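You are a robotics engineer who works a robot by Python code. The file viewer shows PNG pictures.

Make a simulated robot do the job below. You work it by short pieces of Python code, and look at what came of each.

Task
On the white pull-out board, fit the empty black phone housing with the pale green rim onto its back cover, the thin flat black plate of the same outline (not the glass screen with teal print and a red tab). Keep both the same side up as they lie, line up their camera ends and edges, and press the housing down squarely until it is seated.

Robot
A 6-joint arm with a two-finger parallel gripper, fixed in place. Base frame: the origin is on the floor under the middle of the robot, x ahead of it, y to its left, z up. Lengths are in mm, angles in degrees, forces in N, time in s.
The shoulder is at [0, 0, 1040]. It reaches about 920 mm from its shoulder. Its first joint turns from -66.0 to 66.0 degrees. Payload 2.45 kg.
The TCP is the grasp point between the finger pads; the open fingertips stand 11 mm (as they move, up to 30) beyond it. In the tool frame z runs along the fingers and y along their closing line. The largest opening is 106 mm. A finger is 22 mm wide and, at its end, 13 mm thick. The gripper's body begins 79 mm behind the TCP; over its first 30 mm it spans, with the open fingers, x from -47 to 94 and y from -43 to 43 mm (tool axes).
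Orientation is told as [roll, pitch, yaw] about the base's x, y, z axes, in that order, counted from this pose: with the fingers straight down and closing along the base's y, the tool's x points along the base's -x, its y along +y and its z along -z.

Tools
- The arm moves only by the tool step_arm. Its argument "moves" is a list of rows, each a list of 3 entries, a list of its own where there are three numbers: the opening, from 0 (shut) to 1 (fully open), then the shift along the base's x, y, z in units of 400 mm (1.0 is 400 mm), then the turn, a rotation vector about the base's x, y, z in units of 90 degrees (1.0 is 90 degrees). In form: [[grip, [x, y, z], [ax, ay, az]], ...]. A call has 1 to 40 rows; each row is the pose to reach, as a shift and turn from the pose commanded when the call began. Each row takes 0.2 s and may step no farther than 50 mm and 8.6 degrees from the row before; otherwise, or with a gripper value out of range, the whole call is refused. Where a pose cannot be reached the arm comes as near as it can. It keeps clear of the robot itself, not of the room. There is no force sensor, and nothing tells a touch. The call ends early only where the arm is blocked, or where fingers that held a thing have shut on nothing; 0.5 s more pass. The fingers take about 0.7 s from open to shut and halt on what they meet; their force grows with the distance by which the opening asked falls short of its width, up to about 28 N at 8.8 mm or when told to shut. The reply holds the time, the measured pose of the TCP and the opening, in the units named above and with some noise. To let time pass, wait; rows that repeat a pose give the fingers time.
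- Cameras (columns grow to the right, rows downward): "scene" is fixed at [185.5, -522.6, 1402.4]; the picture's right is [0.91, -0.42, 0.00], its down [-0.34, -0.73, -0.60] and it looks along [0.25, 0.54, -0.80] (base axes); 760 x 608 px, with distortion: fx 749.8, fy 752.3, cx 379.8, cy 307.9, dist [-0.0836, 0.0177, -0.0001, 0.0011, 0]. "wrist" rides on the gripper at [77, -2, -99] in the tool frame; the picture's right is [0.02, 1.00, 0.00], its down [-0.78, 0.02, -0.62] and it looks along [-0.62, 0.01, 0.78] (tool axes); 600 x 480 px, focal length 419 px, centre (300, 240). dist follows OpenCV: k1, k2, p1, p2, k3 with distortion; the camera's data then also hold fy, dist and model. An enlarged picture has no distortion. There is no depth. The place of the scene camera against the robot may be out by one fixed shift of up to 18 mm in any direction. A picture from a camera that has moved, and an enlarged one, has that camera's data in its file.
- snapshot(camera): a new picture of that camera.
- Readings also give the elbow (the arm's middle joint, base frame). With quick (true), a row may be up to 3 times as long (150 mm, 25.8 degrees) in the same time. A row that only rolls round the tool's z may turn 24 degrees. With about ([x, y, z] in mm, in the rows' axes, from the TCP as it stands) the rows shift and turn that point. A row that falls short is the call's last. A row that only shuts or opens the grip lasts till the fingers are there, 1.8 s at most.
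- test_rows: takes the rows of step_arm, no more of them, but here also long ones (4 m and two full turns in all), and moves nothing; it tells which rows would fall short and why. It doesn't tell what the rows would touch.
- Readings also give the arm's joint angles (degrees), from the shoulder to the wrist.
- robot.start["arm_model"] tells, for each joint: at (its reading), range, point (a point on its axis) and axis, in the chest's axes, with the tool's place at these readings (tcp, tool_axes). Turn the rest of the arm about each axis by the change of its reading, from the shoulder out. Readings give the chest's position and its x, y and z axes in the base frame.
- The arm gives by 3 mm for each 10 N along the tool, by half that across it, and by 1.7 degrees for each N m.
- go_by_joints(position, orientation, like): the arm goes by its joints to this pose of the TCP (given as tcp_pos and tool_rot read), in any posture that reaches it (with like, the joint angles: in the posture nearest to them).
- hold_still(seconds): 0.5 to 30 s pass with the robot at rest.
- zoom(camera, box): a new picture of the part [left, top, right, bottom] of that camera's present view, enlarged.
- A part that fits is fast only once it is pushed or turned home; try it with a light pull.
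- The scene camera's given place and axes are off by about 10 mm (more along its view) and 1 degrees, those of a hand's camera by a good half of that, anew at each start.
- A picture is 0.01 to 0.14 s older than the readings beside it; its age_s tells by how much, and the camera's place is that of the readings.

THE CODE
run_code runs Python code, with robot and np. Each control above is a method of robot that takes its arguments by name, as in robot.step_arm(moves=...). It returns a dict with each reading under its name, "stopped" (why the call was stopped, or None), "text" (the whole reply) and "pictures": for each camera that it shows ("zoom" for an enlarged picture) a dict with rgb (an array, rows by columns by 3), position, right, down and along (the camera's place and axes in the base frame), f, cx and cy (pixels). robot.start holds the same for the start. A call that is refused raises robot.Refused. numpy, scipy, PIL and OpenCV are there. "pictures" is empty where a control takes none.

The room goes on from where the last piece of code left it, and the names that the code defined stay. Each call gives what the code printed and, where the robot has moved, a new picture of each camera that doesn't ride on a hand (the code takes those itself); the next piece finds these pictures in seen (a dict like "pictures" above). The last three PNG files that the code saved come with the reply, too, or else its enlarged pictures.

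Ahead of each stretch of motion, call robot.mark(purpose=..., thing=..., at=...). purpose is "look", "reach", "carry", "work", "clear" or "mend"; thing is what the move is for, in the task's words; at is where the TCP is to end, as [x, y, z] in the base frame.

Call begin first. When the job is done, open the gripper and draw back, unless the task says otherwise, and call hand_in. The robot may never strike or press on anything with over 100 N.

Request:
begin()

```text
The code runs in /workdir/runs/start0.
time: 0.0
tcp_pos: [305.8, 2.3, 990.8]
tool_rot: [0.2, -0.1, -0.1]
opening: 105.9
joint angles: [-0.6, -9.4, 0.0, 116.9, 0.1, 89.9, 0.5]
elbow: [-52.4, 1.1, 1349.8]
chest position: [0.2, -0.1, 1040.2]
chest axes: [[1.0, 0.0, 0.0], [0.0, 1.0, 0.0], [0.0, 0.0, 1.0]]
at 0 s; pictures: scene
```

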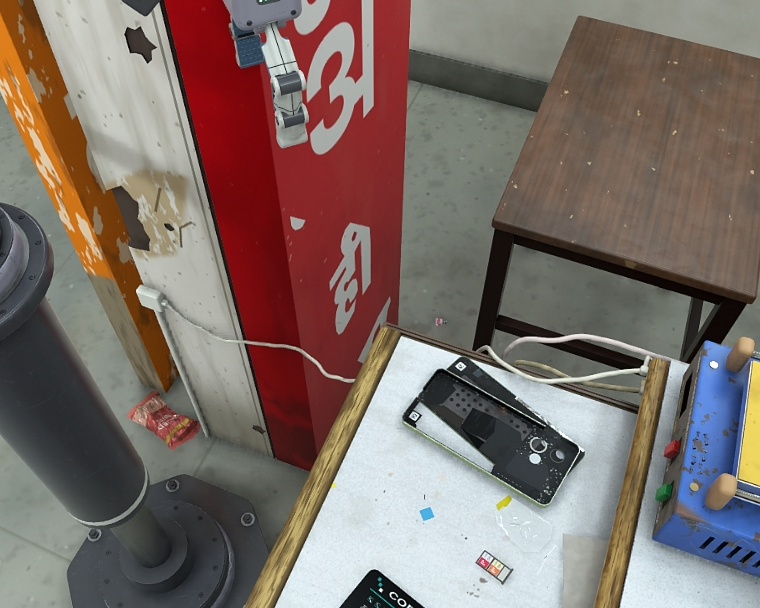

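```python
from PIL import Image
import cv2
print(robot.start.keys())
print(robot.start['text'])
print(robot.start['arm_model'])
def save(p,name):
    Image.fromarray(p['rgb']).save(name)
z=robot.zoom(camera='scene',box=[390,335,610,515])
print(z['text'])
save(z['pictures']['zoom'],'z0.png')
Z0=z['pictures']['zoom']
print({k:v for k,v in Z0.items() if k!='rgb'},Z0['rgb'].shape)
w=robot.snapshot(camera='wrist')
W0=w['pictures']['wrist']
save(W0,'w0.png')
print({k:v for k,v in W0.items() if k!='rgb'})
S0=robot.start['pictures']['scene']
print({k:v for k,v in S0.items() if k!='rgb'})
```

```text
dict_keys(['stopped', 'text', 'time', 'tcp_pos', 'tool_rot', 'opening', 'joint angles', 'elbow', 'chest position', 'chest axes', 'pictures', 'arm_model'])
time: 0.0
tcp_pos: [305.8, 2.3, 990.8]
tool_rot: [0.2, -0.1, -0.1]
opening: 105.9
joint angles: [-0.6, -9.4, 0.0, 116.9, 0.1, 89.9, 0.5]
elbow: [-52.4, 1.1, 1349.8]
chest position: [0.2, -0.1, 1040.2]
chest axes: [[1.0, 0.0, 0.0], [0.0, 1.0, 0.0], [0.0, 0.0, 1.0]]
{'at': [-0.56, -9.44, 0.0, 116.89, 0.09, 89.91, 0.54], 'range': [[-64.0, 64.0], [-52.0, 84.0], [0.0, 0.0], [28.0, 167.0], [-164.0, 164.0], [-115.0, 115.0], [-172.0, 172.0]], 'point': [[0.0, 0.0, -115.0], [0.0, 0.0, 0.0], [-15.3, -0.1, 92.3], [-51.2, -0.5, 307.8], [205.7, 2.0, 177.5], [305.7, 3.0, 177.5], [305.8, 3.1, 113.5]], 'axis': [[0.0, 0.0, -1.0], [0.0, 0.0, 0.0], [0.0, 0.0, 0.0], [0.0, 0.0, 0.0], [1.0, 0.0098, 0.0], [-0.0098, 1.0, 0.0015], [0.0015, 0.0015, -1.0]], 'slides': [False, False, False, False, False, False, False], 'tcp': [306.0, 3.3, -48.5], 'tool_axes': [[-1.0, -0.0003, -0.0015], [-0.0003, 1.0, 0.0015], [0.0015, 0.0015, -1.0]]}
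3.33 times; it has an f, cx and cy of its own
{'position': array([ 185.5, -522.6, 1402.4]), 'right': array([ 0.9064, -0.4225,  0.    ]), 'down': array([-0.339 , -0.7273, -0.5967]), 'along': array([ 0.2521,  0.5408, -0.8025]), 'f': 2496.1, 'cx': -25.2, 'cy': -89.9, 'age_s': 0.025} (607, 760, 3)
{'position': array([ 227.7,    2.2, 1090.1]), 'right': array([-0.022 ,  0.9998,  0.0016]), 'down': array([0.783 , 0.0162, 0.6218]), 'along': array([ 0.6217,  0.0149, -0.7831]), 'f': 419.0, 'cx': 300.0, 'cy': 240.0, 'age_s': 0.04}
{'position': array([ 185.5, -522.6, 1402.4]), 'right': array([ 0.9064, -0.4225,  0.    ]), 'down': array([-0.339 , -0.7273, -0.5967]), 'along': array([ 0.2521,  0.5408, -0.8025]), 'f': 749.8, 'cx': 379.8, 'cy': 307.9, 'fy': 752.3, 'dist': array([-0.0836,  0.0177, -0.0001,  0.0011,  0.    ]), 'model': 'radial', 'age_s': 0.025}
at 0 s; pictures: z0.png, w0.png
```

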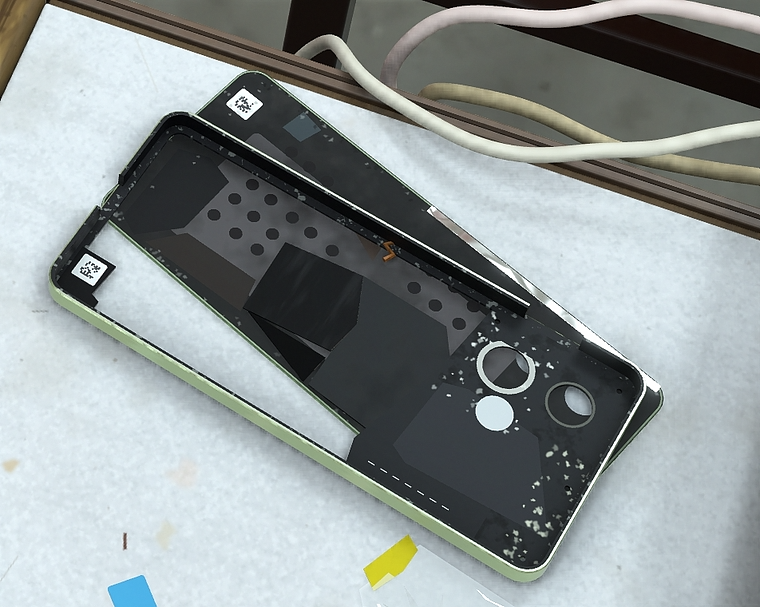

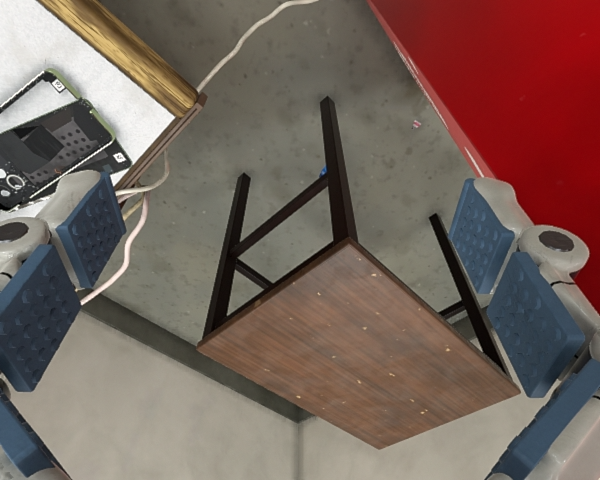

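```python
def zoom(cam,box,name=None):
    p=robot.zoom(camera=cam,box=box)['pictures']['zoom']
    if name: save(p,name)
    return p
Za=zoom('scene',[395,345,515,441],'za.png')
Zb=zoom('scene',[480,415,600,511],'zb.png')
Wa=zoom('wrist',[0,55,200,215],'wa.png')
for p in (Za,Zb,Wa): print({k:v for k,v in p.items() if k!='rgb'},p['rgb'].shape)
```

```text
{'position': array([ 185.5, -522.6, 1402.4]), 'right': array([ 0.9064, -0.4225,  0.    ]), 'down': array([-0.339 , -0.7273, -0.5967]), 'along': array([ 0.2521,  0.5408, -0.8025]), 'f': 4720.1, 'cx': -95.3, 'cy': -232.8, 'age_s': 0.025} (607, 760, 3)
{'position': array([ 185.5, -522.6, 1402.4]), 'right': array([ 0.9064, -0.4225,  0.    ]), 'down': array([-0.339 , -0.7273, -0.5967]), 'along': array([ 0.2521,  0.5408, -0.8025]), 'f': 4643.3, 'cx': -621.3, 'cy': -663.0, 'age_s': 0.025} (607, 760, 3)
{'position': array([ 227.7,    2.2, 1090.1]), 'right': array([-0.022 ,  0.9998,  0.0016]), 'down': array([0.783 , 0.0162, 0.6218]), 'along': array([ 0.6217,  0.0149, -0.7831]), 'f': 1257.0, 'cx': 900.0, 'cy': 555.0, 'age_s': 0.04} (480, 600, 3)
at 0 s; pictures: za.png, zb.png, wa.png
```

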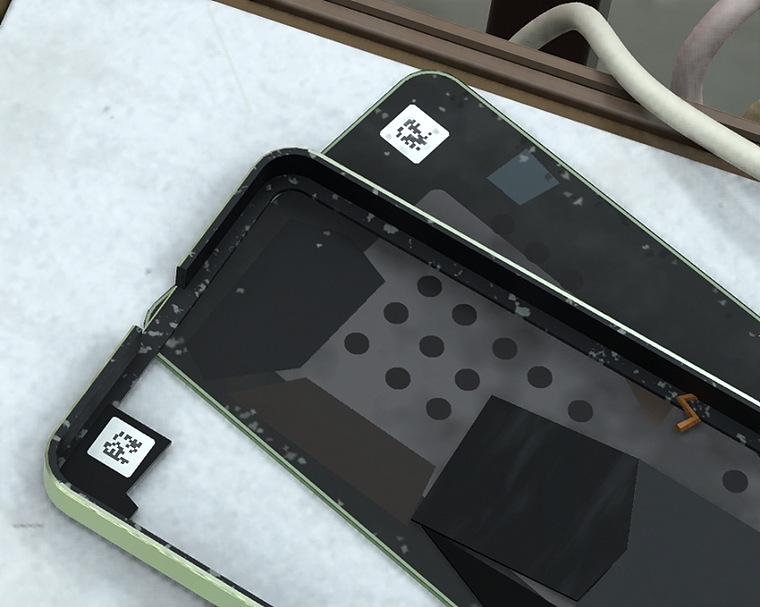

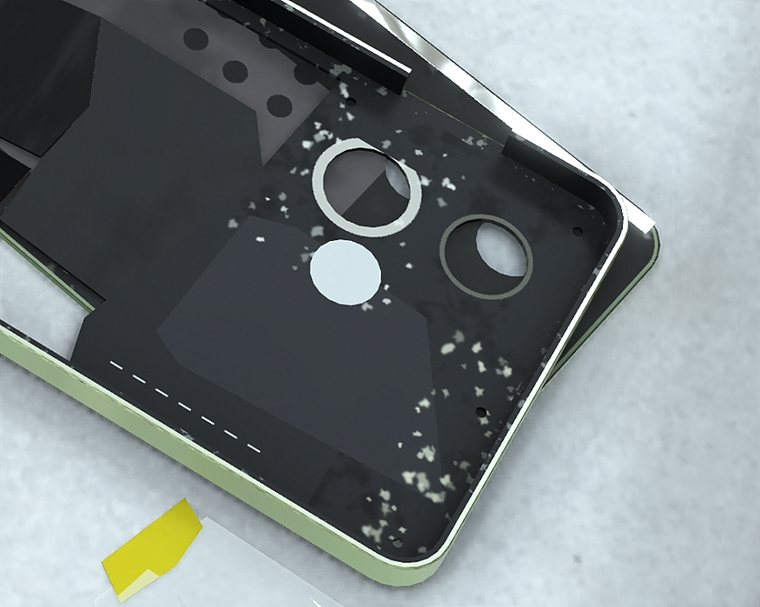

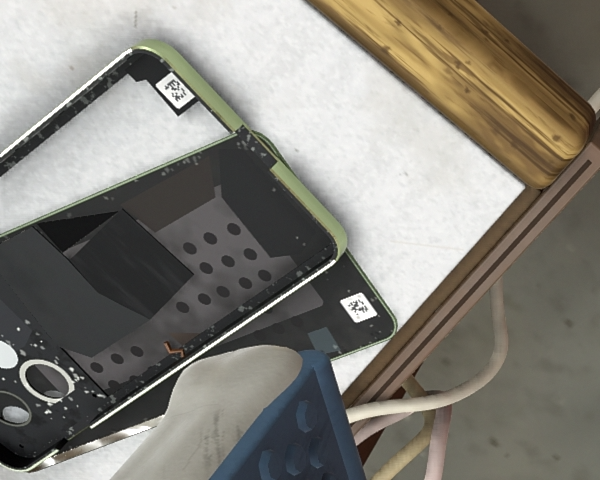

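```python
def ray(p,u,v):
    if 'dist' in p:
        K=np.array([[p['f'],0,p['cx']],[0,p['fy'],p['cy']],[0,0,1]])
        x,y=cv2.undistortPoints(np.array([[[u,v]]],float),K,np.array(p['dist']))[0,0]
    else:
        x=(u-p['cx'])/p['f'];y=(v-p['cy'])/p['f']
    d=x*np.array(p['right'])+y*np.array(p['down'])+np.array(p['along'])
    return np.array(p['position'],float),d/np.linalg.norm(d)
def tri(*rs):
    A=np.zeros((3,3));b=np.zeros(3)
    for o,d in rs:
        M=np.eye(3)-np.outer(d,d);A+=M;b+=M@o
    X=np.linalg.solve(A,b)
    return X,[np.linalg.norm((np.eye(3)-np.outer(d,d))@(X-o)) for o,d in rs]
def onz(p,u,v,z):
    o,d=ray(p,u,v);return o+d*(z-o[2])/d[2]
np.set_printoptions(precision=2,suppress=True)
for n,a,b in [('cQR',(Za,414,134),(Wa,357,307)),('hQR',(Za,121,447),(Wa,175,91)),('corner',(Z0,48,5),(Wa,526,187)),('ring',(Zb,367,187),(Wa,47,380)),('dot',(Za,357,343),(Wa,234,228)),('orange',(Za,688,412),(Wa,176,350))]:
    print(n,tri(ray(*a),ray(*b)))
```

```text
cQR (array([ 435.94, -171.66,  716.34]), [np.float64(10.445872953959654), np.float64(10.445872953959661)])
hQR (array([ 363.26, -205.18,  721.62]), [np.float64(9.495324178450268), np.float64(9.495324178450202)])
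corner (array([ 394.77, -109.37,  715.61]), [np.float64(11.439507946925), np.float64(11.439507946925046)])
ring (array([ 464.71, -285.8 ,  715.47]), [np.float64(8.70363353102024), np.float64(8.70363353102016)])
dot (array([ 407.89, -203.27,  717.47]), [np.float64(9.989276477594066), np.float64(9.989276477593974)])
orange (array([ 452.33, -237.17,  715.85]), [np.float64(9.211302667704372), np.float64(9.211302667704535)])
at 0 s; pictures: none, as the robot has not moved
```

```python
G0=zoom('scene',[170,0,370,160],'g0.png')
FL0=zoom('wrist',[0,150,200,310],'fl0.png')
FR0=zoom('wrist',[400,160,600,320],'fr0.png')
```

```text
at 0 s; pictures: g0.png, fl0.png, fr0.png
```

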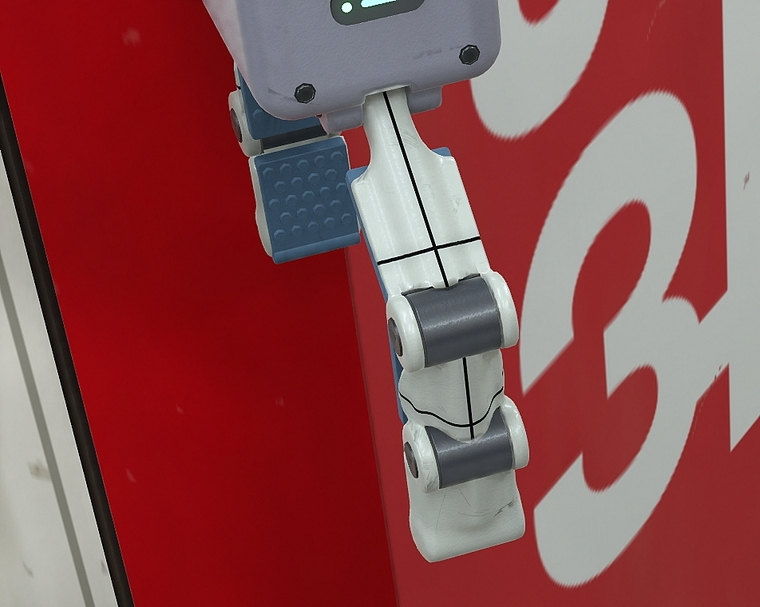

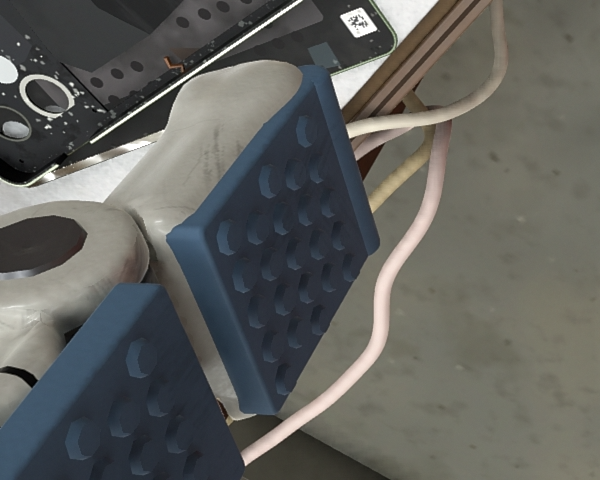

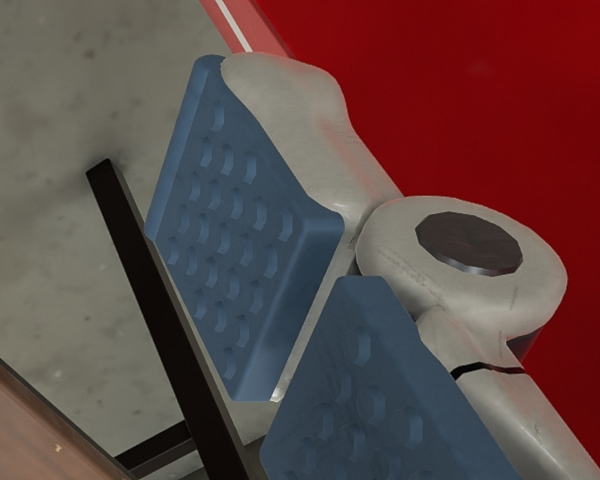

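```python
from scipy.spatial.transform import Rotation as Rot
def proj(p,X):
    X=np.asarray(X,float);d=X-np.array(p['position'])
    x=d@np.array(p['right']);y=d@np.array(p['down']);z=d@np.array(p['along'])
    x=x/z;y=y/z
    if 'dist' in p:
        k1,k2,p1,p2,k3=p['dist'];r2=x*x+y*y;k=1+k1*r2+k2*r2*r2
        x,y=x*k+2*p1*x*y+p2*(r2+2*x*x),y*k+p1*(r2+2*y*y)+2*p2*x*y
        return np.stack([p['f']*x+p['cx'],p['fy']*y+p['cy']],-1)
    return np.stack([p['f']*x+p['cx'],p['f']*y+p['cy']],-1)
def ortho(ps,c,yaw,z,L=220,Wd=140,s=5):
    a=np.radians(yaw);ex=np.array([np.cos(a),np.sin(a),0]);ey=np.array([-np.sin(a),np.cos(a),0])
    u,v=np.meshgrid((np.arange(int(L*s))-L*s/2)/s,-(np.arange(int(Wd*s))-Wd*s/2)/s)
    X=np.array([c[0],c[1],z])+u[...,None]*ex+v[...,None]*ey
    out=np.zeros(u.shape+(3,),np.uint8)
    for p in ps:
        q=proj(p,X).astype(np.float32);h,w=p['rgb'].shape[:2]
        m=(q[...,0]>=1)&(q[...,0]<w-2)&(q[...,1]>=1)&(q[...,1]<h-2)
        im=cv2.remap(np.ascontiguousarray(p['rgb']),q[...,0]-0.5,q[...,1]-0.5,cv2.INTER_CUBIC)
        out[m]=im[m]
    return out
def scene_tiles():
    return [zoom('scene',[x,y,x+125,y+100]) for y in (335,415) for x in (385,480)]
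ST0=scene_tiles()
o=ortho([Z0]+ST0,(425,-258),-56,716)
Image.fromarray(o).save('o0.png')
# fingers in tool frame
R0=np.diag([-1.,1,-1])
def Rtool(rpy): return Rot.from_euler('xyz',rpy,degrees=True).as_matrix()@R0
Rt=Rtool(robot.start['tool_rot']);t=np.array(robot.start['tcp_pos'])
def ony(p,u,v,y,Rt,t):
    o,d=ray(p,u,v);o=Rt.T@(o-t);d=Rt.T@d
    return o+d*(y-o[1])/d[1]
for uv in [(327,68),(380,250),(277,412),(195,232)]: print(ony(FL0,*uv,-53,Rt,t))
for uv in [(198,57),(145,236),(232,400),(310,215)]: print(ony(FR0,*uv,53,Rt,t))
```

```text
[ 17.73 -53.     5.8 ]
[ -3.95 -53.     5.73]
[ -1.81 -53.   -20.52]
[ 18.82 -53.   -21.72]
[13.29 53.   14.46]
[-9.87 53.   13.92]
[ -7.64  53.   -14.35]
[ 14.93  53.   -14.75]
at 0 s; pictures: o0.png
```

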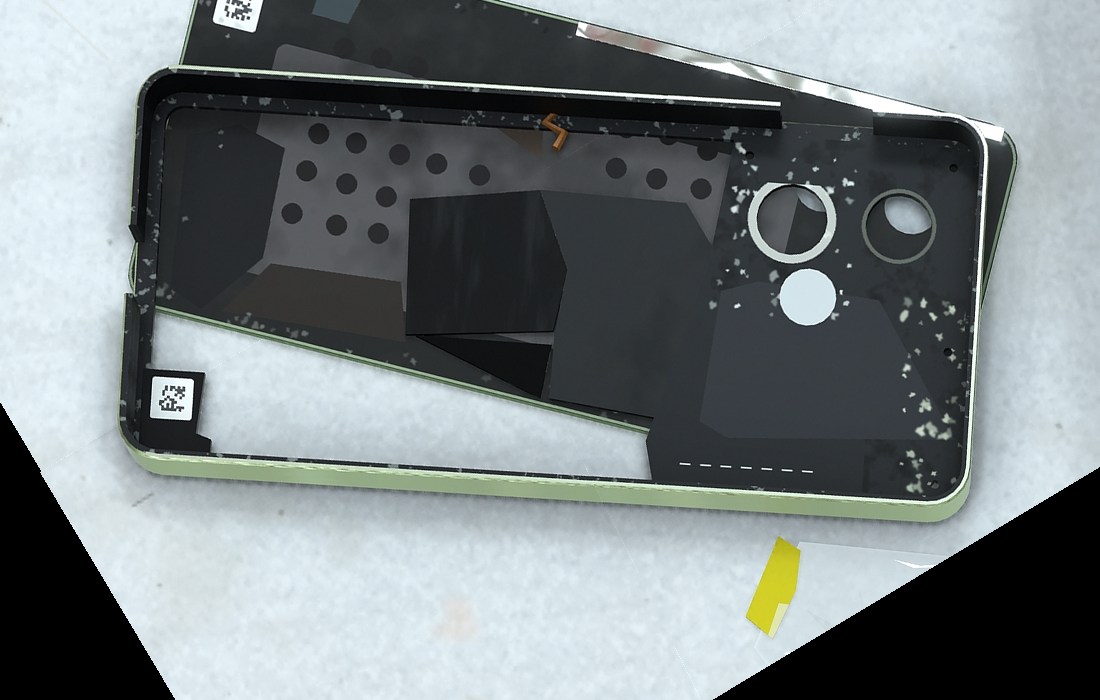

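```python
r=robot.snapshot(camera='wrist');print(r.keys(),r['text'])
P=np.array([np.r_[robot.snapshot(camera='wrist')['pictures']['wrist']['position']] for i in range(5)]);print(P)
print(robot.test_rows(moves=[[1,[62/400,-128/400,-100/400],[0,0,-50/90]],[1,[124/400,-257/400,-200/400],[0,0,-59/90]],[1,[124/400,-257/400,-260/400],[0,0,-59/90]],[1,[140/400,-247/400,-260/400],[0,0,-70/90]]])['text'])
```

```text
dict_keys(['stopped', 'text', 'taken', 'pictures']) taken
[[ 227.7    2.2 1090.1]
 [ 227.7    2.2 1090.1]
 [ 227.7    2.2 1090.1]
 [ 227.7    2.2 1090.1]
 [ 227.7    2.2 1090.1]]
every row is in reach
at 0 s; pictures: scene
```

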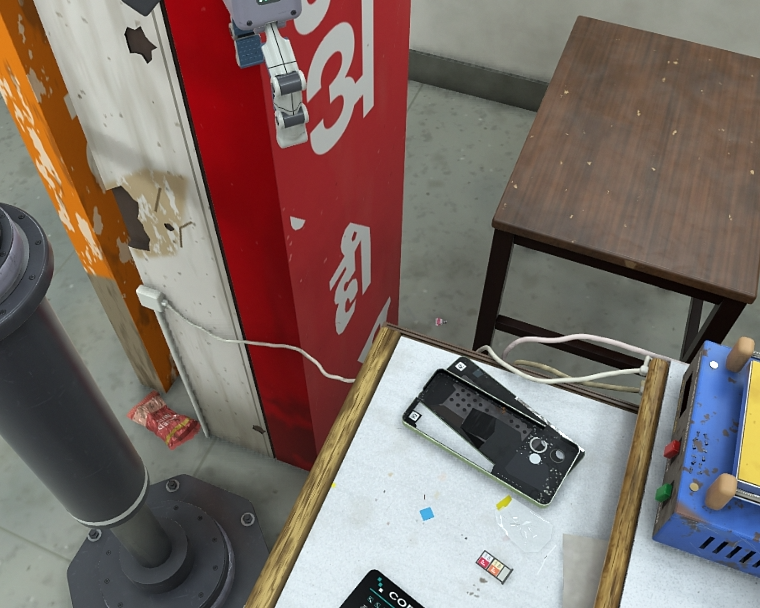

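```python
import pickle
V={}
def wtiles(boxes): return [zoom('wrist',b) for b in boxes]
V[0]=dict(r={k:v for k,v in robot.start.items() if k!='pictures'},w=W0,wt=wtiles([[0,60,100,140],[60,100,160,180],[0,135,100,215]]),f=[FL0,FR0],g=G0,st=ST0,
          ft=wtiles([[30,165,190,293],[410,172,570,300]]))
cmd=dict(p=np.array([305.8,2.6,991.0]),R=Rot.identity(),g=1.0)
def go(p,yaw=None,g=None,n=None,R=None,speed=30):
    p=np.array(p,float);d=p-cmd['p']
    if R is None: R=cmd['R'] if yaw is None else Rot.from_euler('z',yaw,degrees=True)
    rv=(R*cmd['R'].inv()).as_rotvec(degrees=True)
    g=cmd['g'] if g is None else g
    if n is None: n=int(max(2,np.ceil(np.linalg.norm(d)/speed*1.5),np.ceil(np.linalg.norm(rv)/8*1.5)))
    rows=[]
    for i in range(1,n+1):
        s=i/n;s=s*s*(3-2*s)
        rows.append([float(cmd['g']+(g-cmd['g'])*s),(d*s/400).tolist(),(rv*s/90).tolist()])
    r=robot.step_arm(moves=rows)
    cmd.update(p=p,R=R,g=g)
    print(r['text'],r['stopped'])
    return r
robot.mark(purpose='reach',thing='phone housing',at=[374,-138,885])
r=go([374,-138,885],-52)
V[1]=dict(r={k:v for k,v in r.items() if k!='pictures'},w=robot.snapshot(camera='wrist')['pictures']['wrist'])
save(V[1]['w'],'w1.png')
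```

```text
time: 2.5
tcp_pos: [374.3, -138.1, 885.6]
tool_rot: [0.4, -0.2, -52.2]
opening: 105.9
joint angles: [20.4, 20.9, 0.0, 139.8, 0.3, 89.7, 31.8]
elbow: [103.6, -39.3, 1333.0]
joints allow a turn about the tool's z of: [140.0, -200.0]
chest position: [0.2, -0.1, 1040.2]
chest axes: [[1.0, 0.0, 0.0], [0.0, 1.0, 0.0], [0.0, 0.0, 1.0]] None
at 2 s; pictures: scene, w1.png
```

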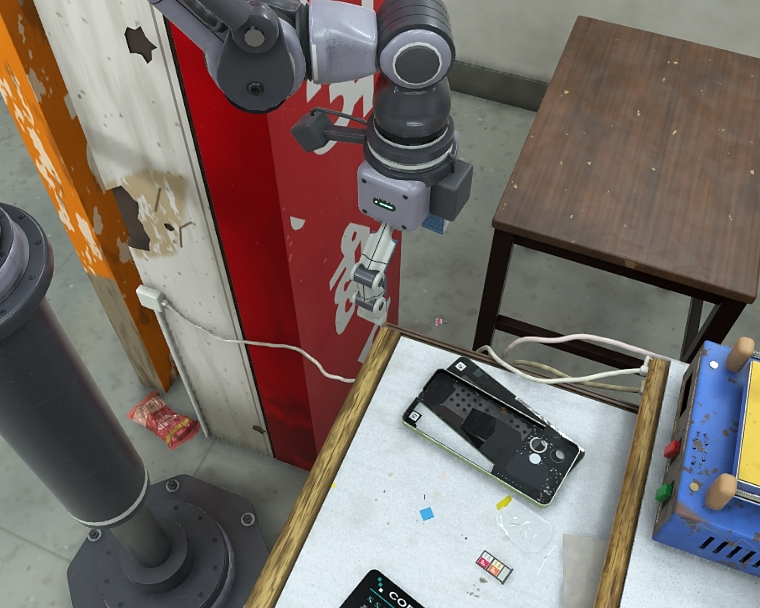

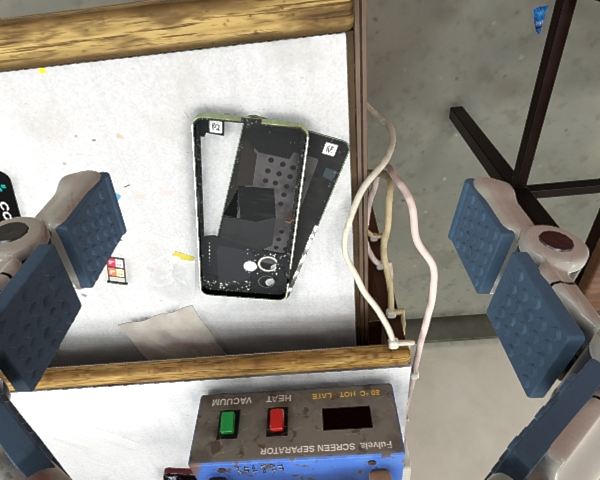

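```python
V[1]['z']=zoom('wrist',[150,105,400,305],'w1z.png')
V[1]['wt']=wtiles([[x,y,x+110,y+88] for y in (100,160,220) for x in (180,255)])
V[1]['ft']=wtiles([[30,165,190,293],[410,172,570,300]])
V[1]['g']=zoom('scene',[280,170,480,330],'g1.png')
V[1]['s']=seen['scene']
im=np.vstack([np.hstack([V[1]['wt'][i]['rgb'],V[1]['wt'][i+1]['rgb']]) for i in (0,4)])
Image.fromarray(im).save('w1t.png')
```

```text
at 2 s; pictures: w1z.png, g1.png, w1t.png
```

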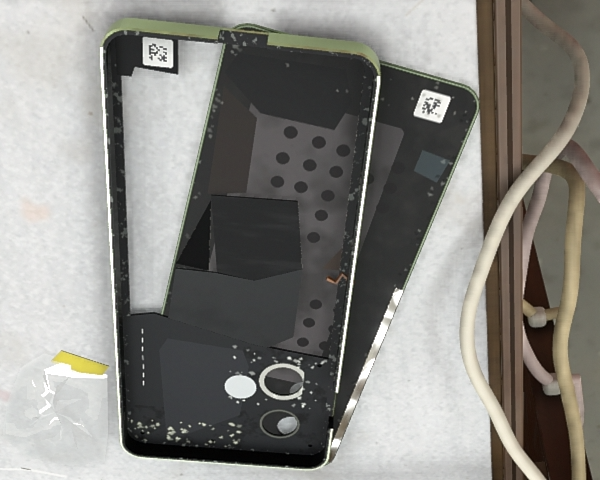

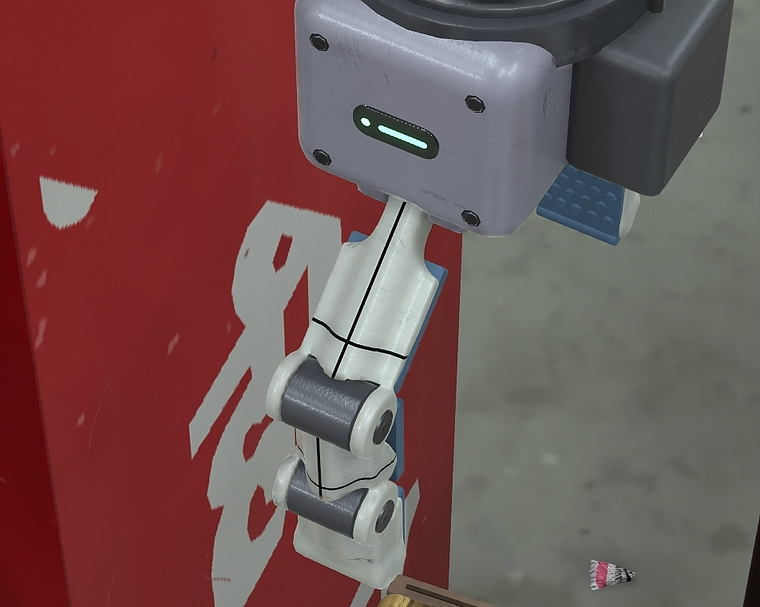

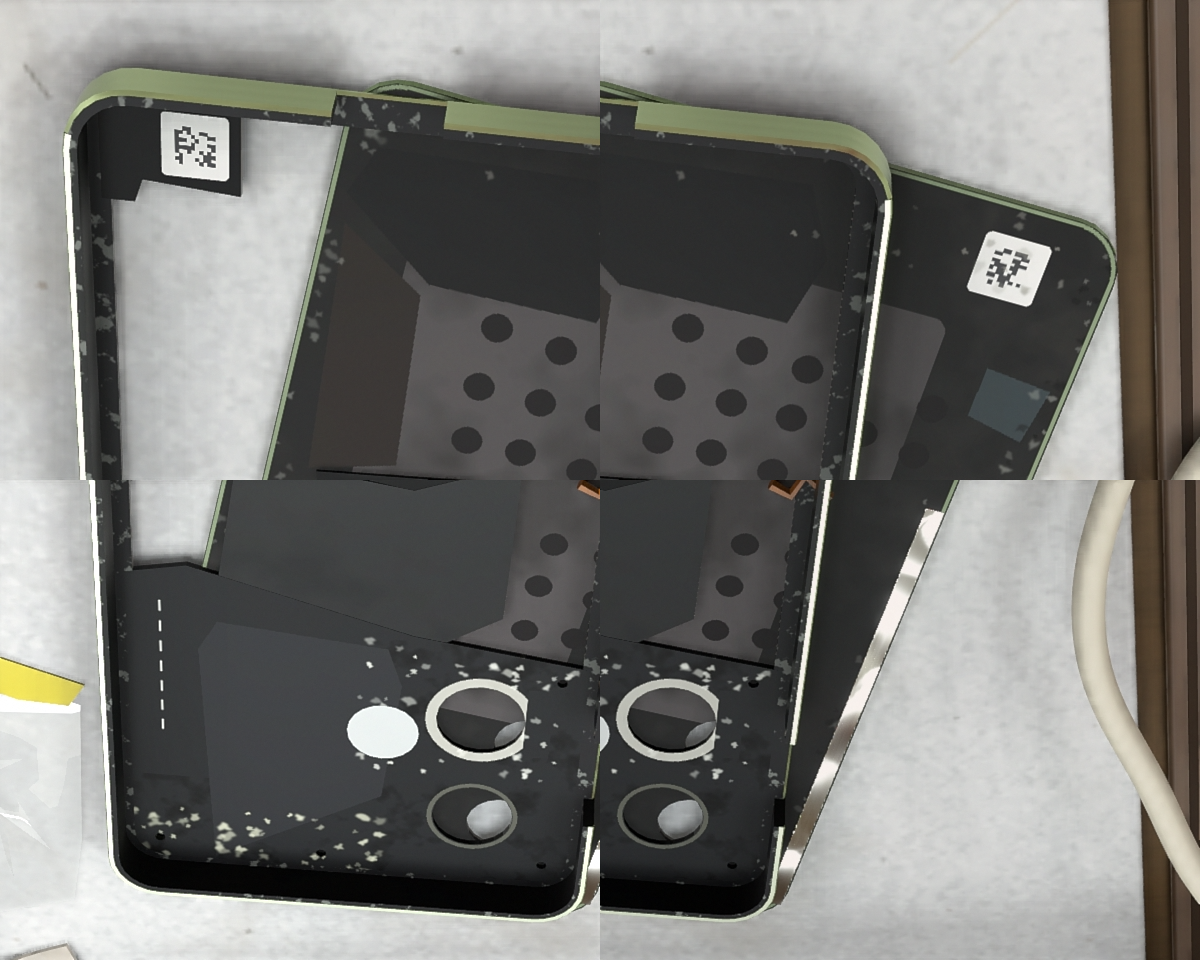

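```python
Z1=V[1]['z']
for n,a,b,c in [('cQR',(Z1,431,105),(Wa,357,307),(Za,414,134)),('hQR',(Z1,158,52),(Wa,175,91),(Za,121,447)),('ring',(Z1,282,381),(Wa,47,380),(Zb,367,187)),('dot',(Z1,290,132),(Wa,234,228),(Za,357,343)),('orange',(Z1,336,279),(Wa,176,350),(Za,688,412))]:
    print(n,tri(ray(*a),ray(*b)),tri(ray(*a),ray(*c)))
```

```text
cQR (array([ 418.75, -163.4 ,  729.47]), [np.float64(2.098352437591801), np.float64(2.0983524375918696)]) (array([ 437.1 , -168.37,  713.48]), [np.float64(10.269325448285933), np.float64(10.269325448285812)])
hQR (array([ 353.79, -201.68,  721.7 ]), [np.float64(2.3320486792221824), np.float64(2.332048679222102)]) (array([ 363.85, -202.13,  720.72]), [np.float64(9.306179602522537), np.float64(9.306179602522562)])
ring (array([ 460.3 , -289.7 ,  705.38]), [np.float64(1.8088067412618951), np.float64(1.8088067412618913)]) (array([ 465.84, -283.97,  712.84]), [np.float64(8.595940975971786), np.float64(8.595940975971878)])
dot (array([ 396.88, -199.29,  719.27]), [np.float64(2.052287577882222), np.float64(2.0522875778822645)]) (array([ 408.57, -200.62,  716.22]), [np.float64(9.715655590757402), np.float64(9.715655590757432)])
orange (array([ 440.61, -232.54,  718.57]), [np.float64(1.6282871961170724), np.float64(1.6282871961171068)]) (array([ 453.01, -235.21,  713.98]), [np.float64(9.172394736141841), np.float64(9.172394736141872)])
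at 2 s; pictures: none, as the robot has not moved
```

```python
robot.mark(purpose='reach',thing='phone housing',at=[392,-200,822])
r=go([392,-200,822],-59,g=0.92)
V[2]=dict(r={k:v for k,v in r.items() if k!='pictures'},w=robot.snapshot(camera='wrist')['pictures']['wrist'])
save(V[2]['w'],'w2.png')
```

```text
time: 4.0
tcp_pos: [392.2, -200.7, 821.3]
tool_rot: [0.3, 0.1, -58.9]
opening: 97.7
joint angles: [27.3, 36.4, 0.0, 147.6, 0.3, 89.9, 31.5]
elbow: [161.6, -85.2, 1291.3]
joints allow a turn about the tool's z of: [140.0, -200.0]
chest position: [0.2, -0.1, 1040.2]
chest axes: [[1.0, 0.0, 0.0], [0.0, 1.0, 0.0], [0.0, 0.0, 1.0]] None
at 4 s; pictures: scene, w2.png
```

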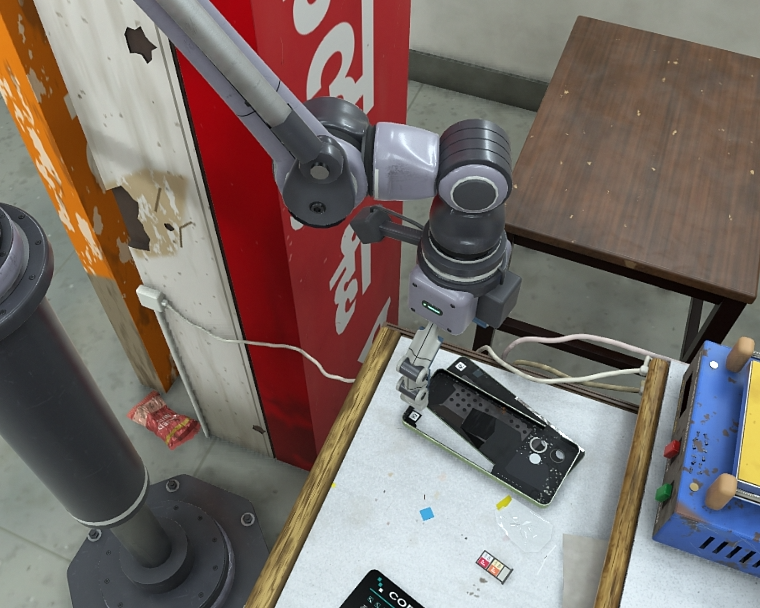

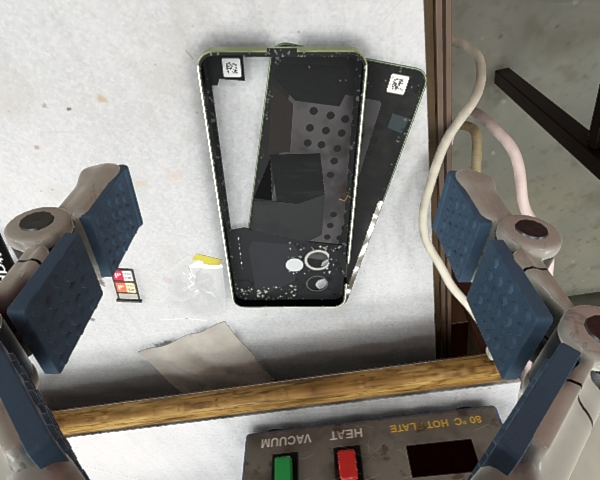

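```python
V[2]['z']=zoom('wrist',[135,35,485,315],'w2z.png')
V[2]['wt']=wtiles([[x,y,x+140,y+112] for y in (30,120,210) for x in (180,295)])
V[2]['ft']=wtiles([[40,155,200,283],[400,160,560,288]])
V[2]['g']=zoom('scene',[340,260,540,420],'g2.png')
V[2]['s']=seen['scene']
im=np.vstack([np.hstack([V[2]['wt'][i]['rgb'],V[2]['wt'][i+1]['rgb']]) for i in (0,2,4)])
Image.fromarray(im).save('w2t.png')
for i in range(3):
    r=V[i]['r'];Rt=Rtool(r['tool_rot']);t=np.array(r['tcp_pos']);w=V[i]['w']
    print(Rt.T@(w['position']-t),np.round(Rt.T@w['right']*100,2),Rt.T@w['down']*100,Rt.T@w['along']*100)
print([(p['f'],p['cx'],p['cy']) for p in V[2]['wt']])
pickle.dump(V,open('V.pkl','wb'))
```

```text
[ 77.93   0.11 -99.44] [ 2.37 99.98  0.18] [-78.41   1.97 -62.04] [-62.03   1.32  78.42]
[ 77.22  -1.42 -97.58] [ 2.09 99.98  0.04] [-78.47   1.66 -61.98] [-61.96   1.27  78.48]
[ 78.23  -3.43 -98.68] [ 2.22 99.98  0.05] [-78.29   1.77 -62.21] [-62.19   1.34  78.31]
[(1795.7, 514.3, 900.0), (1795.7, 21.4, 900.0), (1795.7, 514.3, 514.3), (1795.7, 21.4, 514.3), (1795.7, 514.3, 128.6), (1795.7, 21.4, 128.6)]
at 4 s; pictures: w2z.png, g2.png, w2t.png
```

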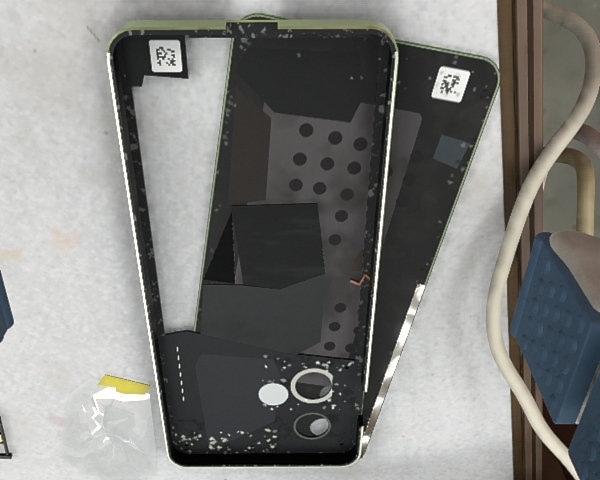

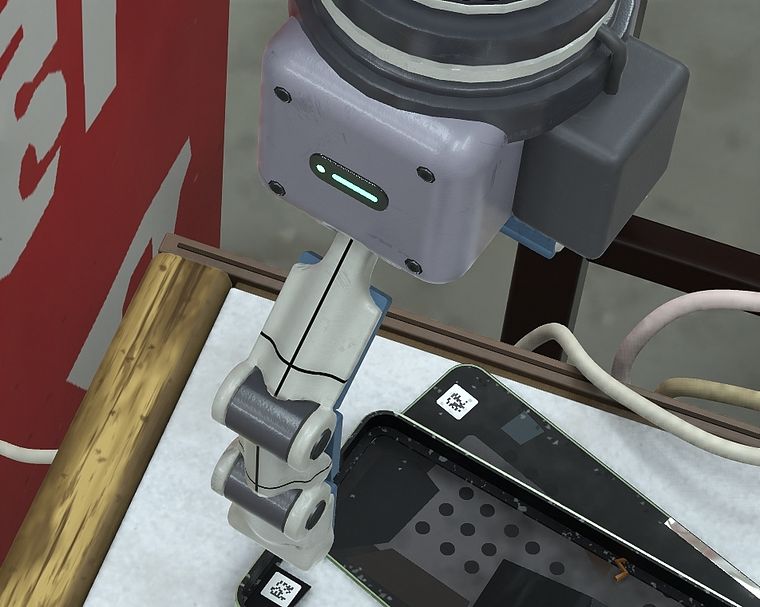

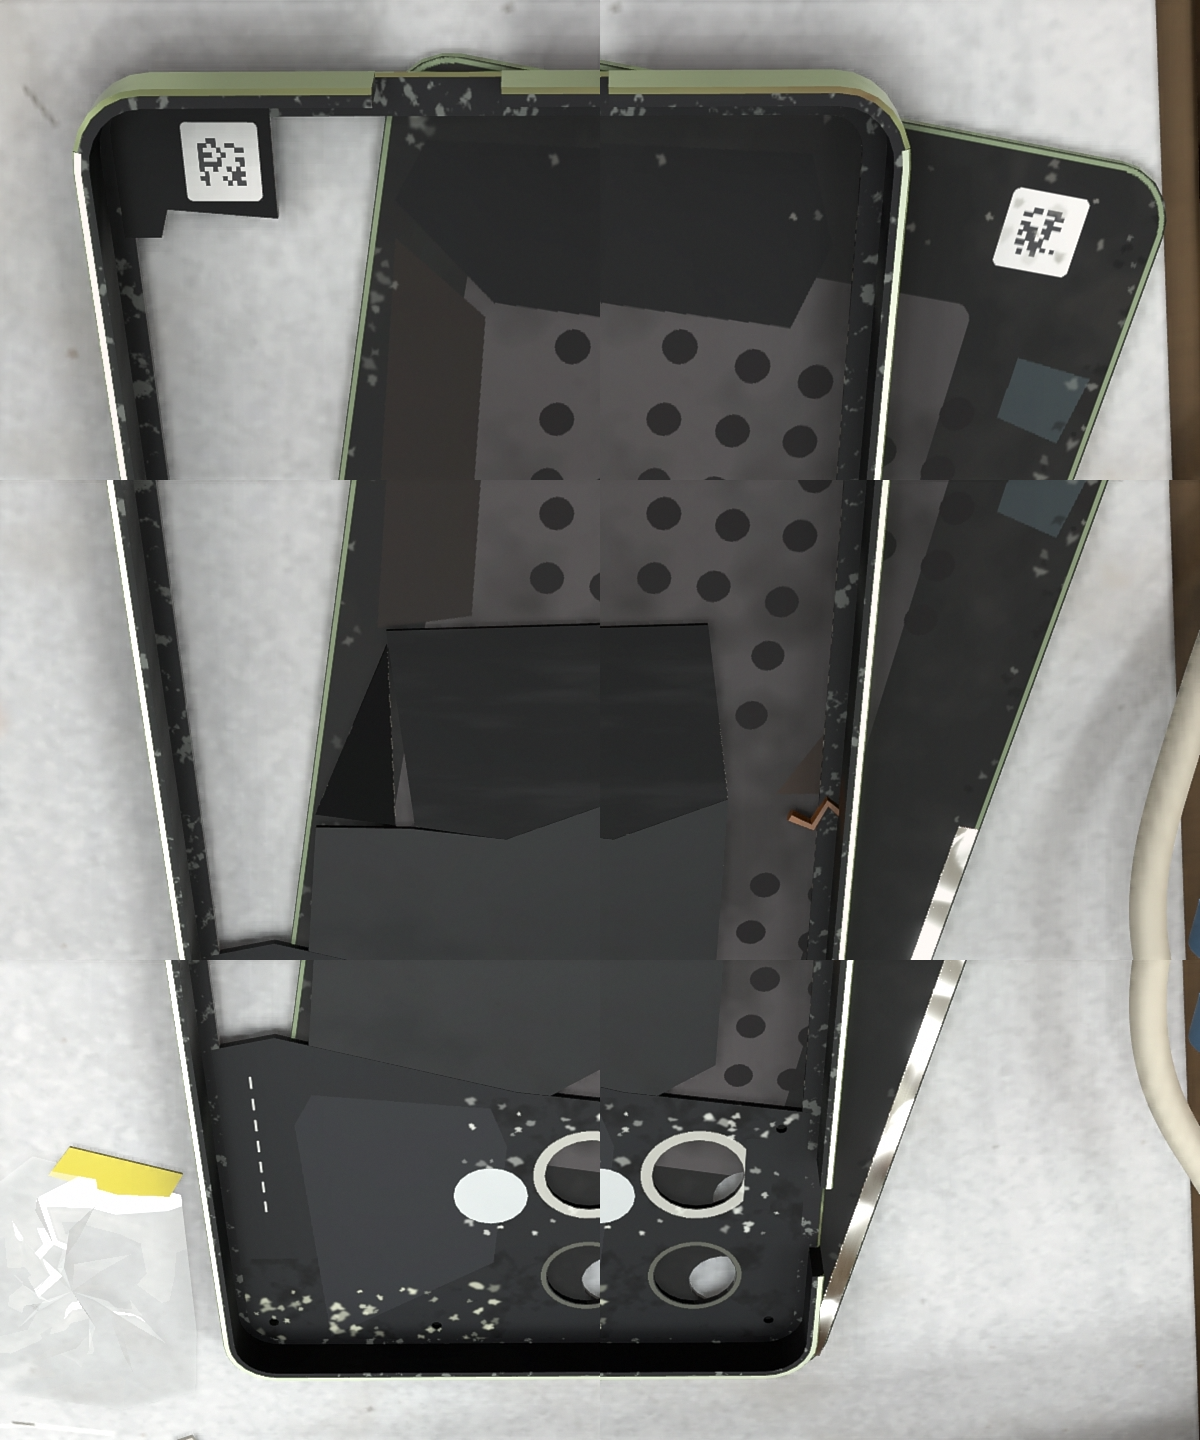

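```python
Image.fromarray(np.vstack([np.hstack([p['rgb'] for p in V[i]['ft']]) for i in (1,2)])).resize((1800,1440),Image.LANCZOS).save('ft.png')
def Rc(w):
    M=np.stack([w['right'],w['down'],w['along']],1);U,S,Vt=np.linalg.svd(M);return U@Vt
Rm0=Rot.from_matrix([Rtool(V[i]['r']['tool_rot']).T@Rc(V[i]['w']) for i in range(3)]).mean().as_matrix()
for i in range(3):
    w=V[i]['w'];Rt=Rc(w)@Rm0.T
    print(w['position']-Rt@np.array([77.3,-1.8,-98.8]),Rot.from_matrix(Rt@R0).as_euler('xyz',degrees=True),V[i]['r']['tcp_pos'],V[i]['r']['tool_rot'])
```

```text
[305.14   4.23 991.41] [ 0.15 -0.08 -0.02] [305.8, 2.3, 990.8] [0.2, -0.1, -0.1]
[ 374.54 -137.86  884.29] [  0.43  -0.13 -52.28] [374.3, -138.1, 885.6] [0.4, -0.2, -52.2]
[ 390.44 -200.86  821.3 ] [  0.33   0.01 -58.9 ] [392.2, -200.7, 821.3] [0.3, 0.1, -58.9]
at 4 s; pictures: ft.png
```

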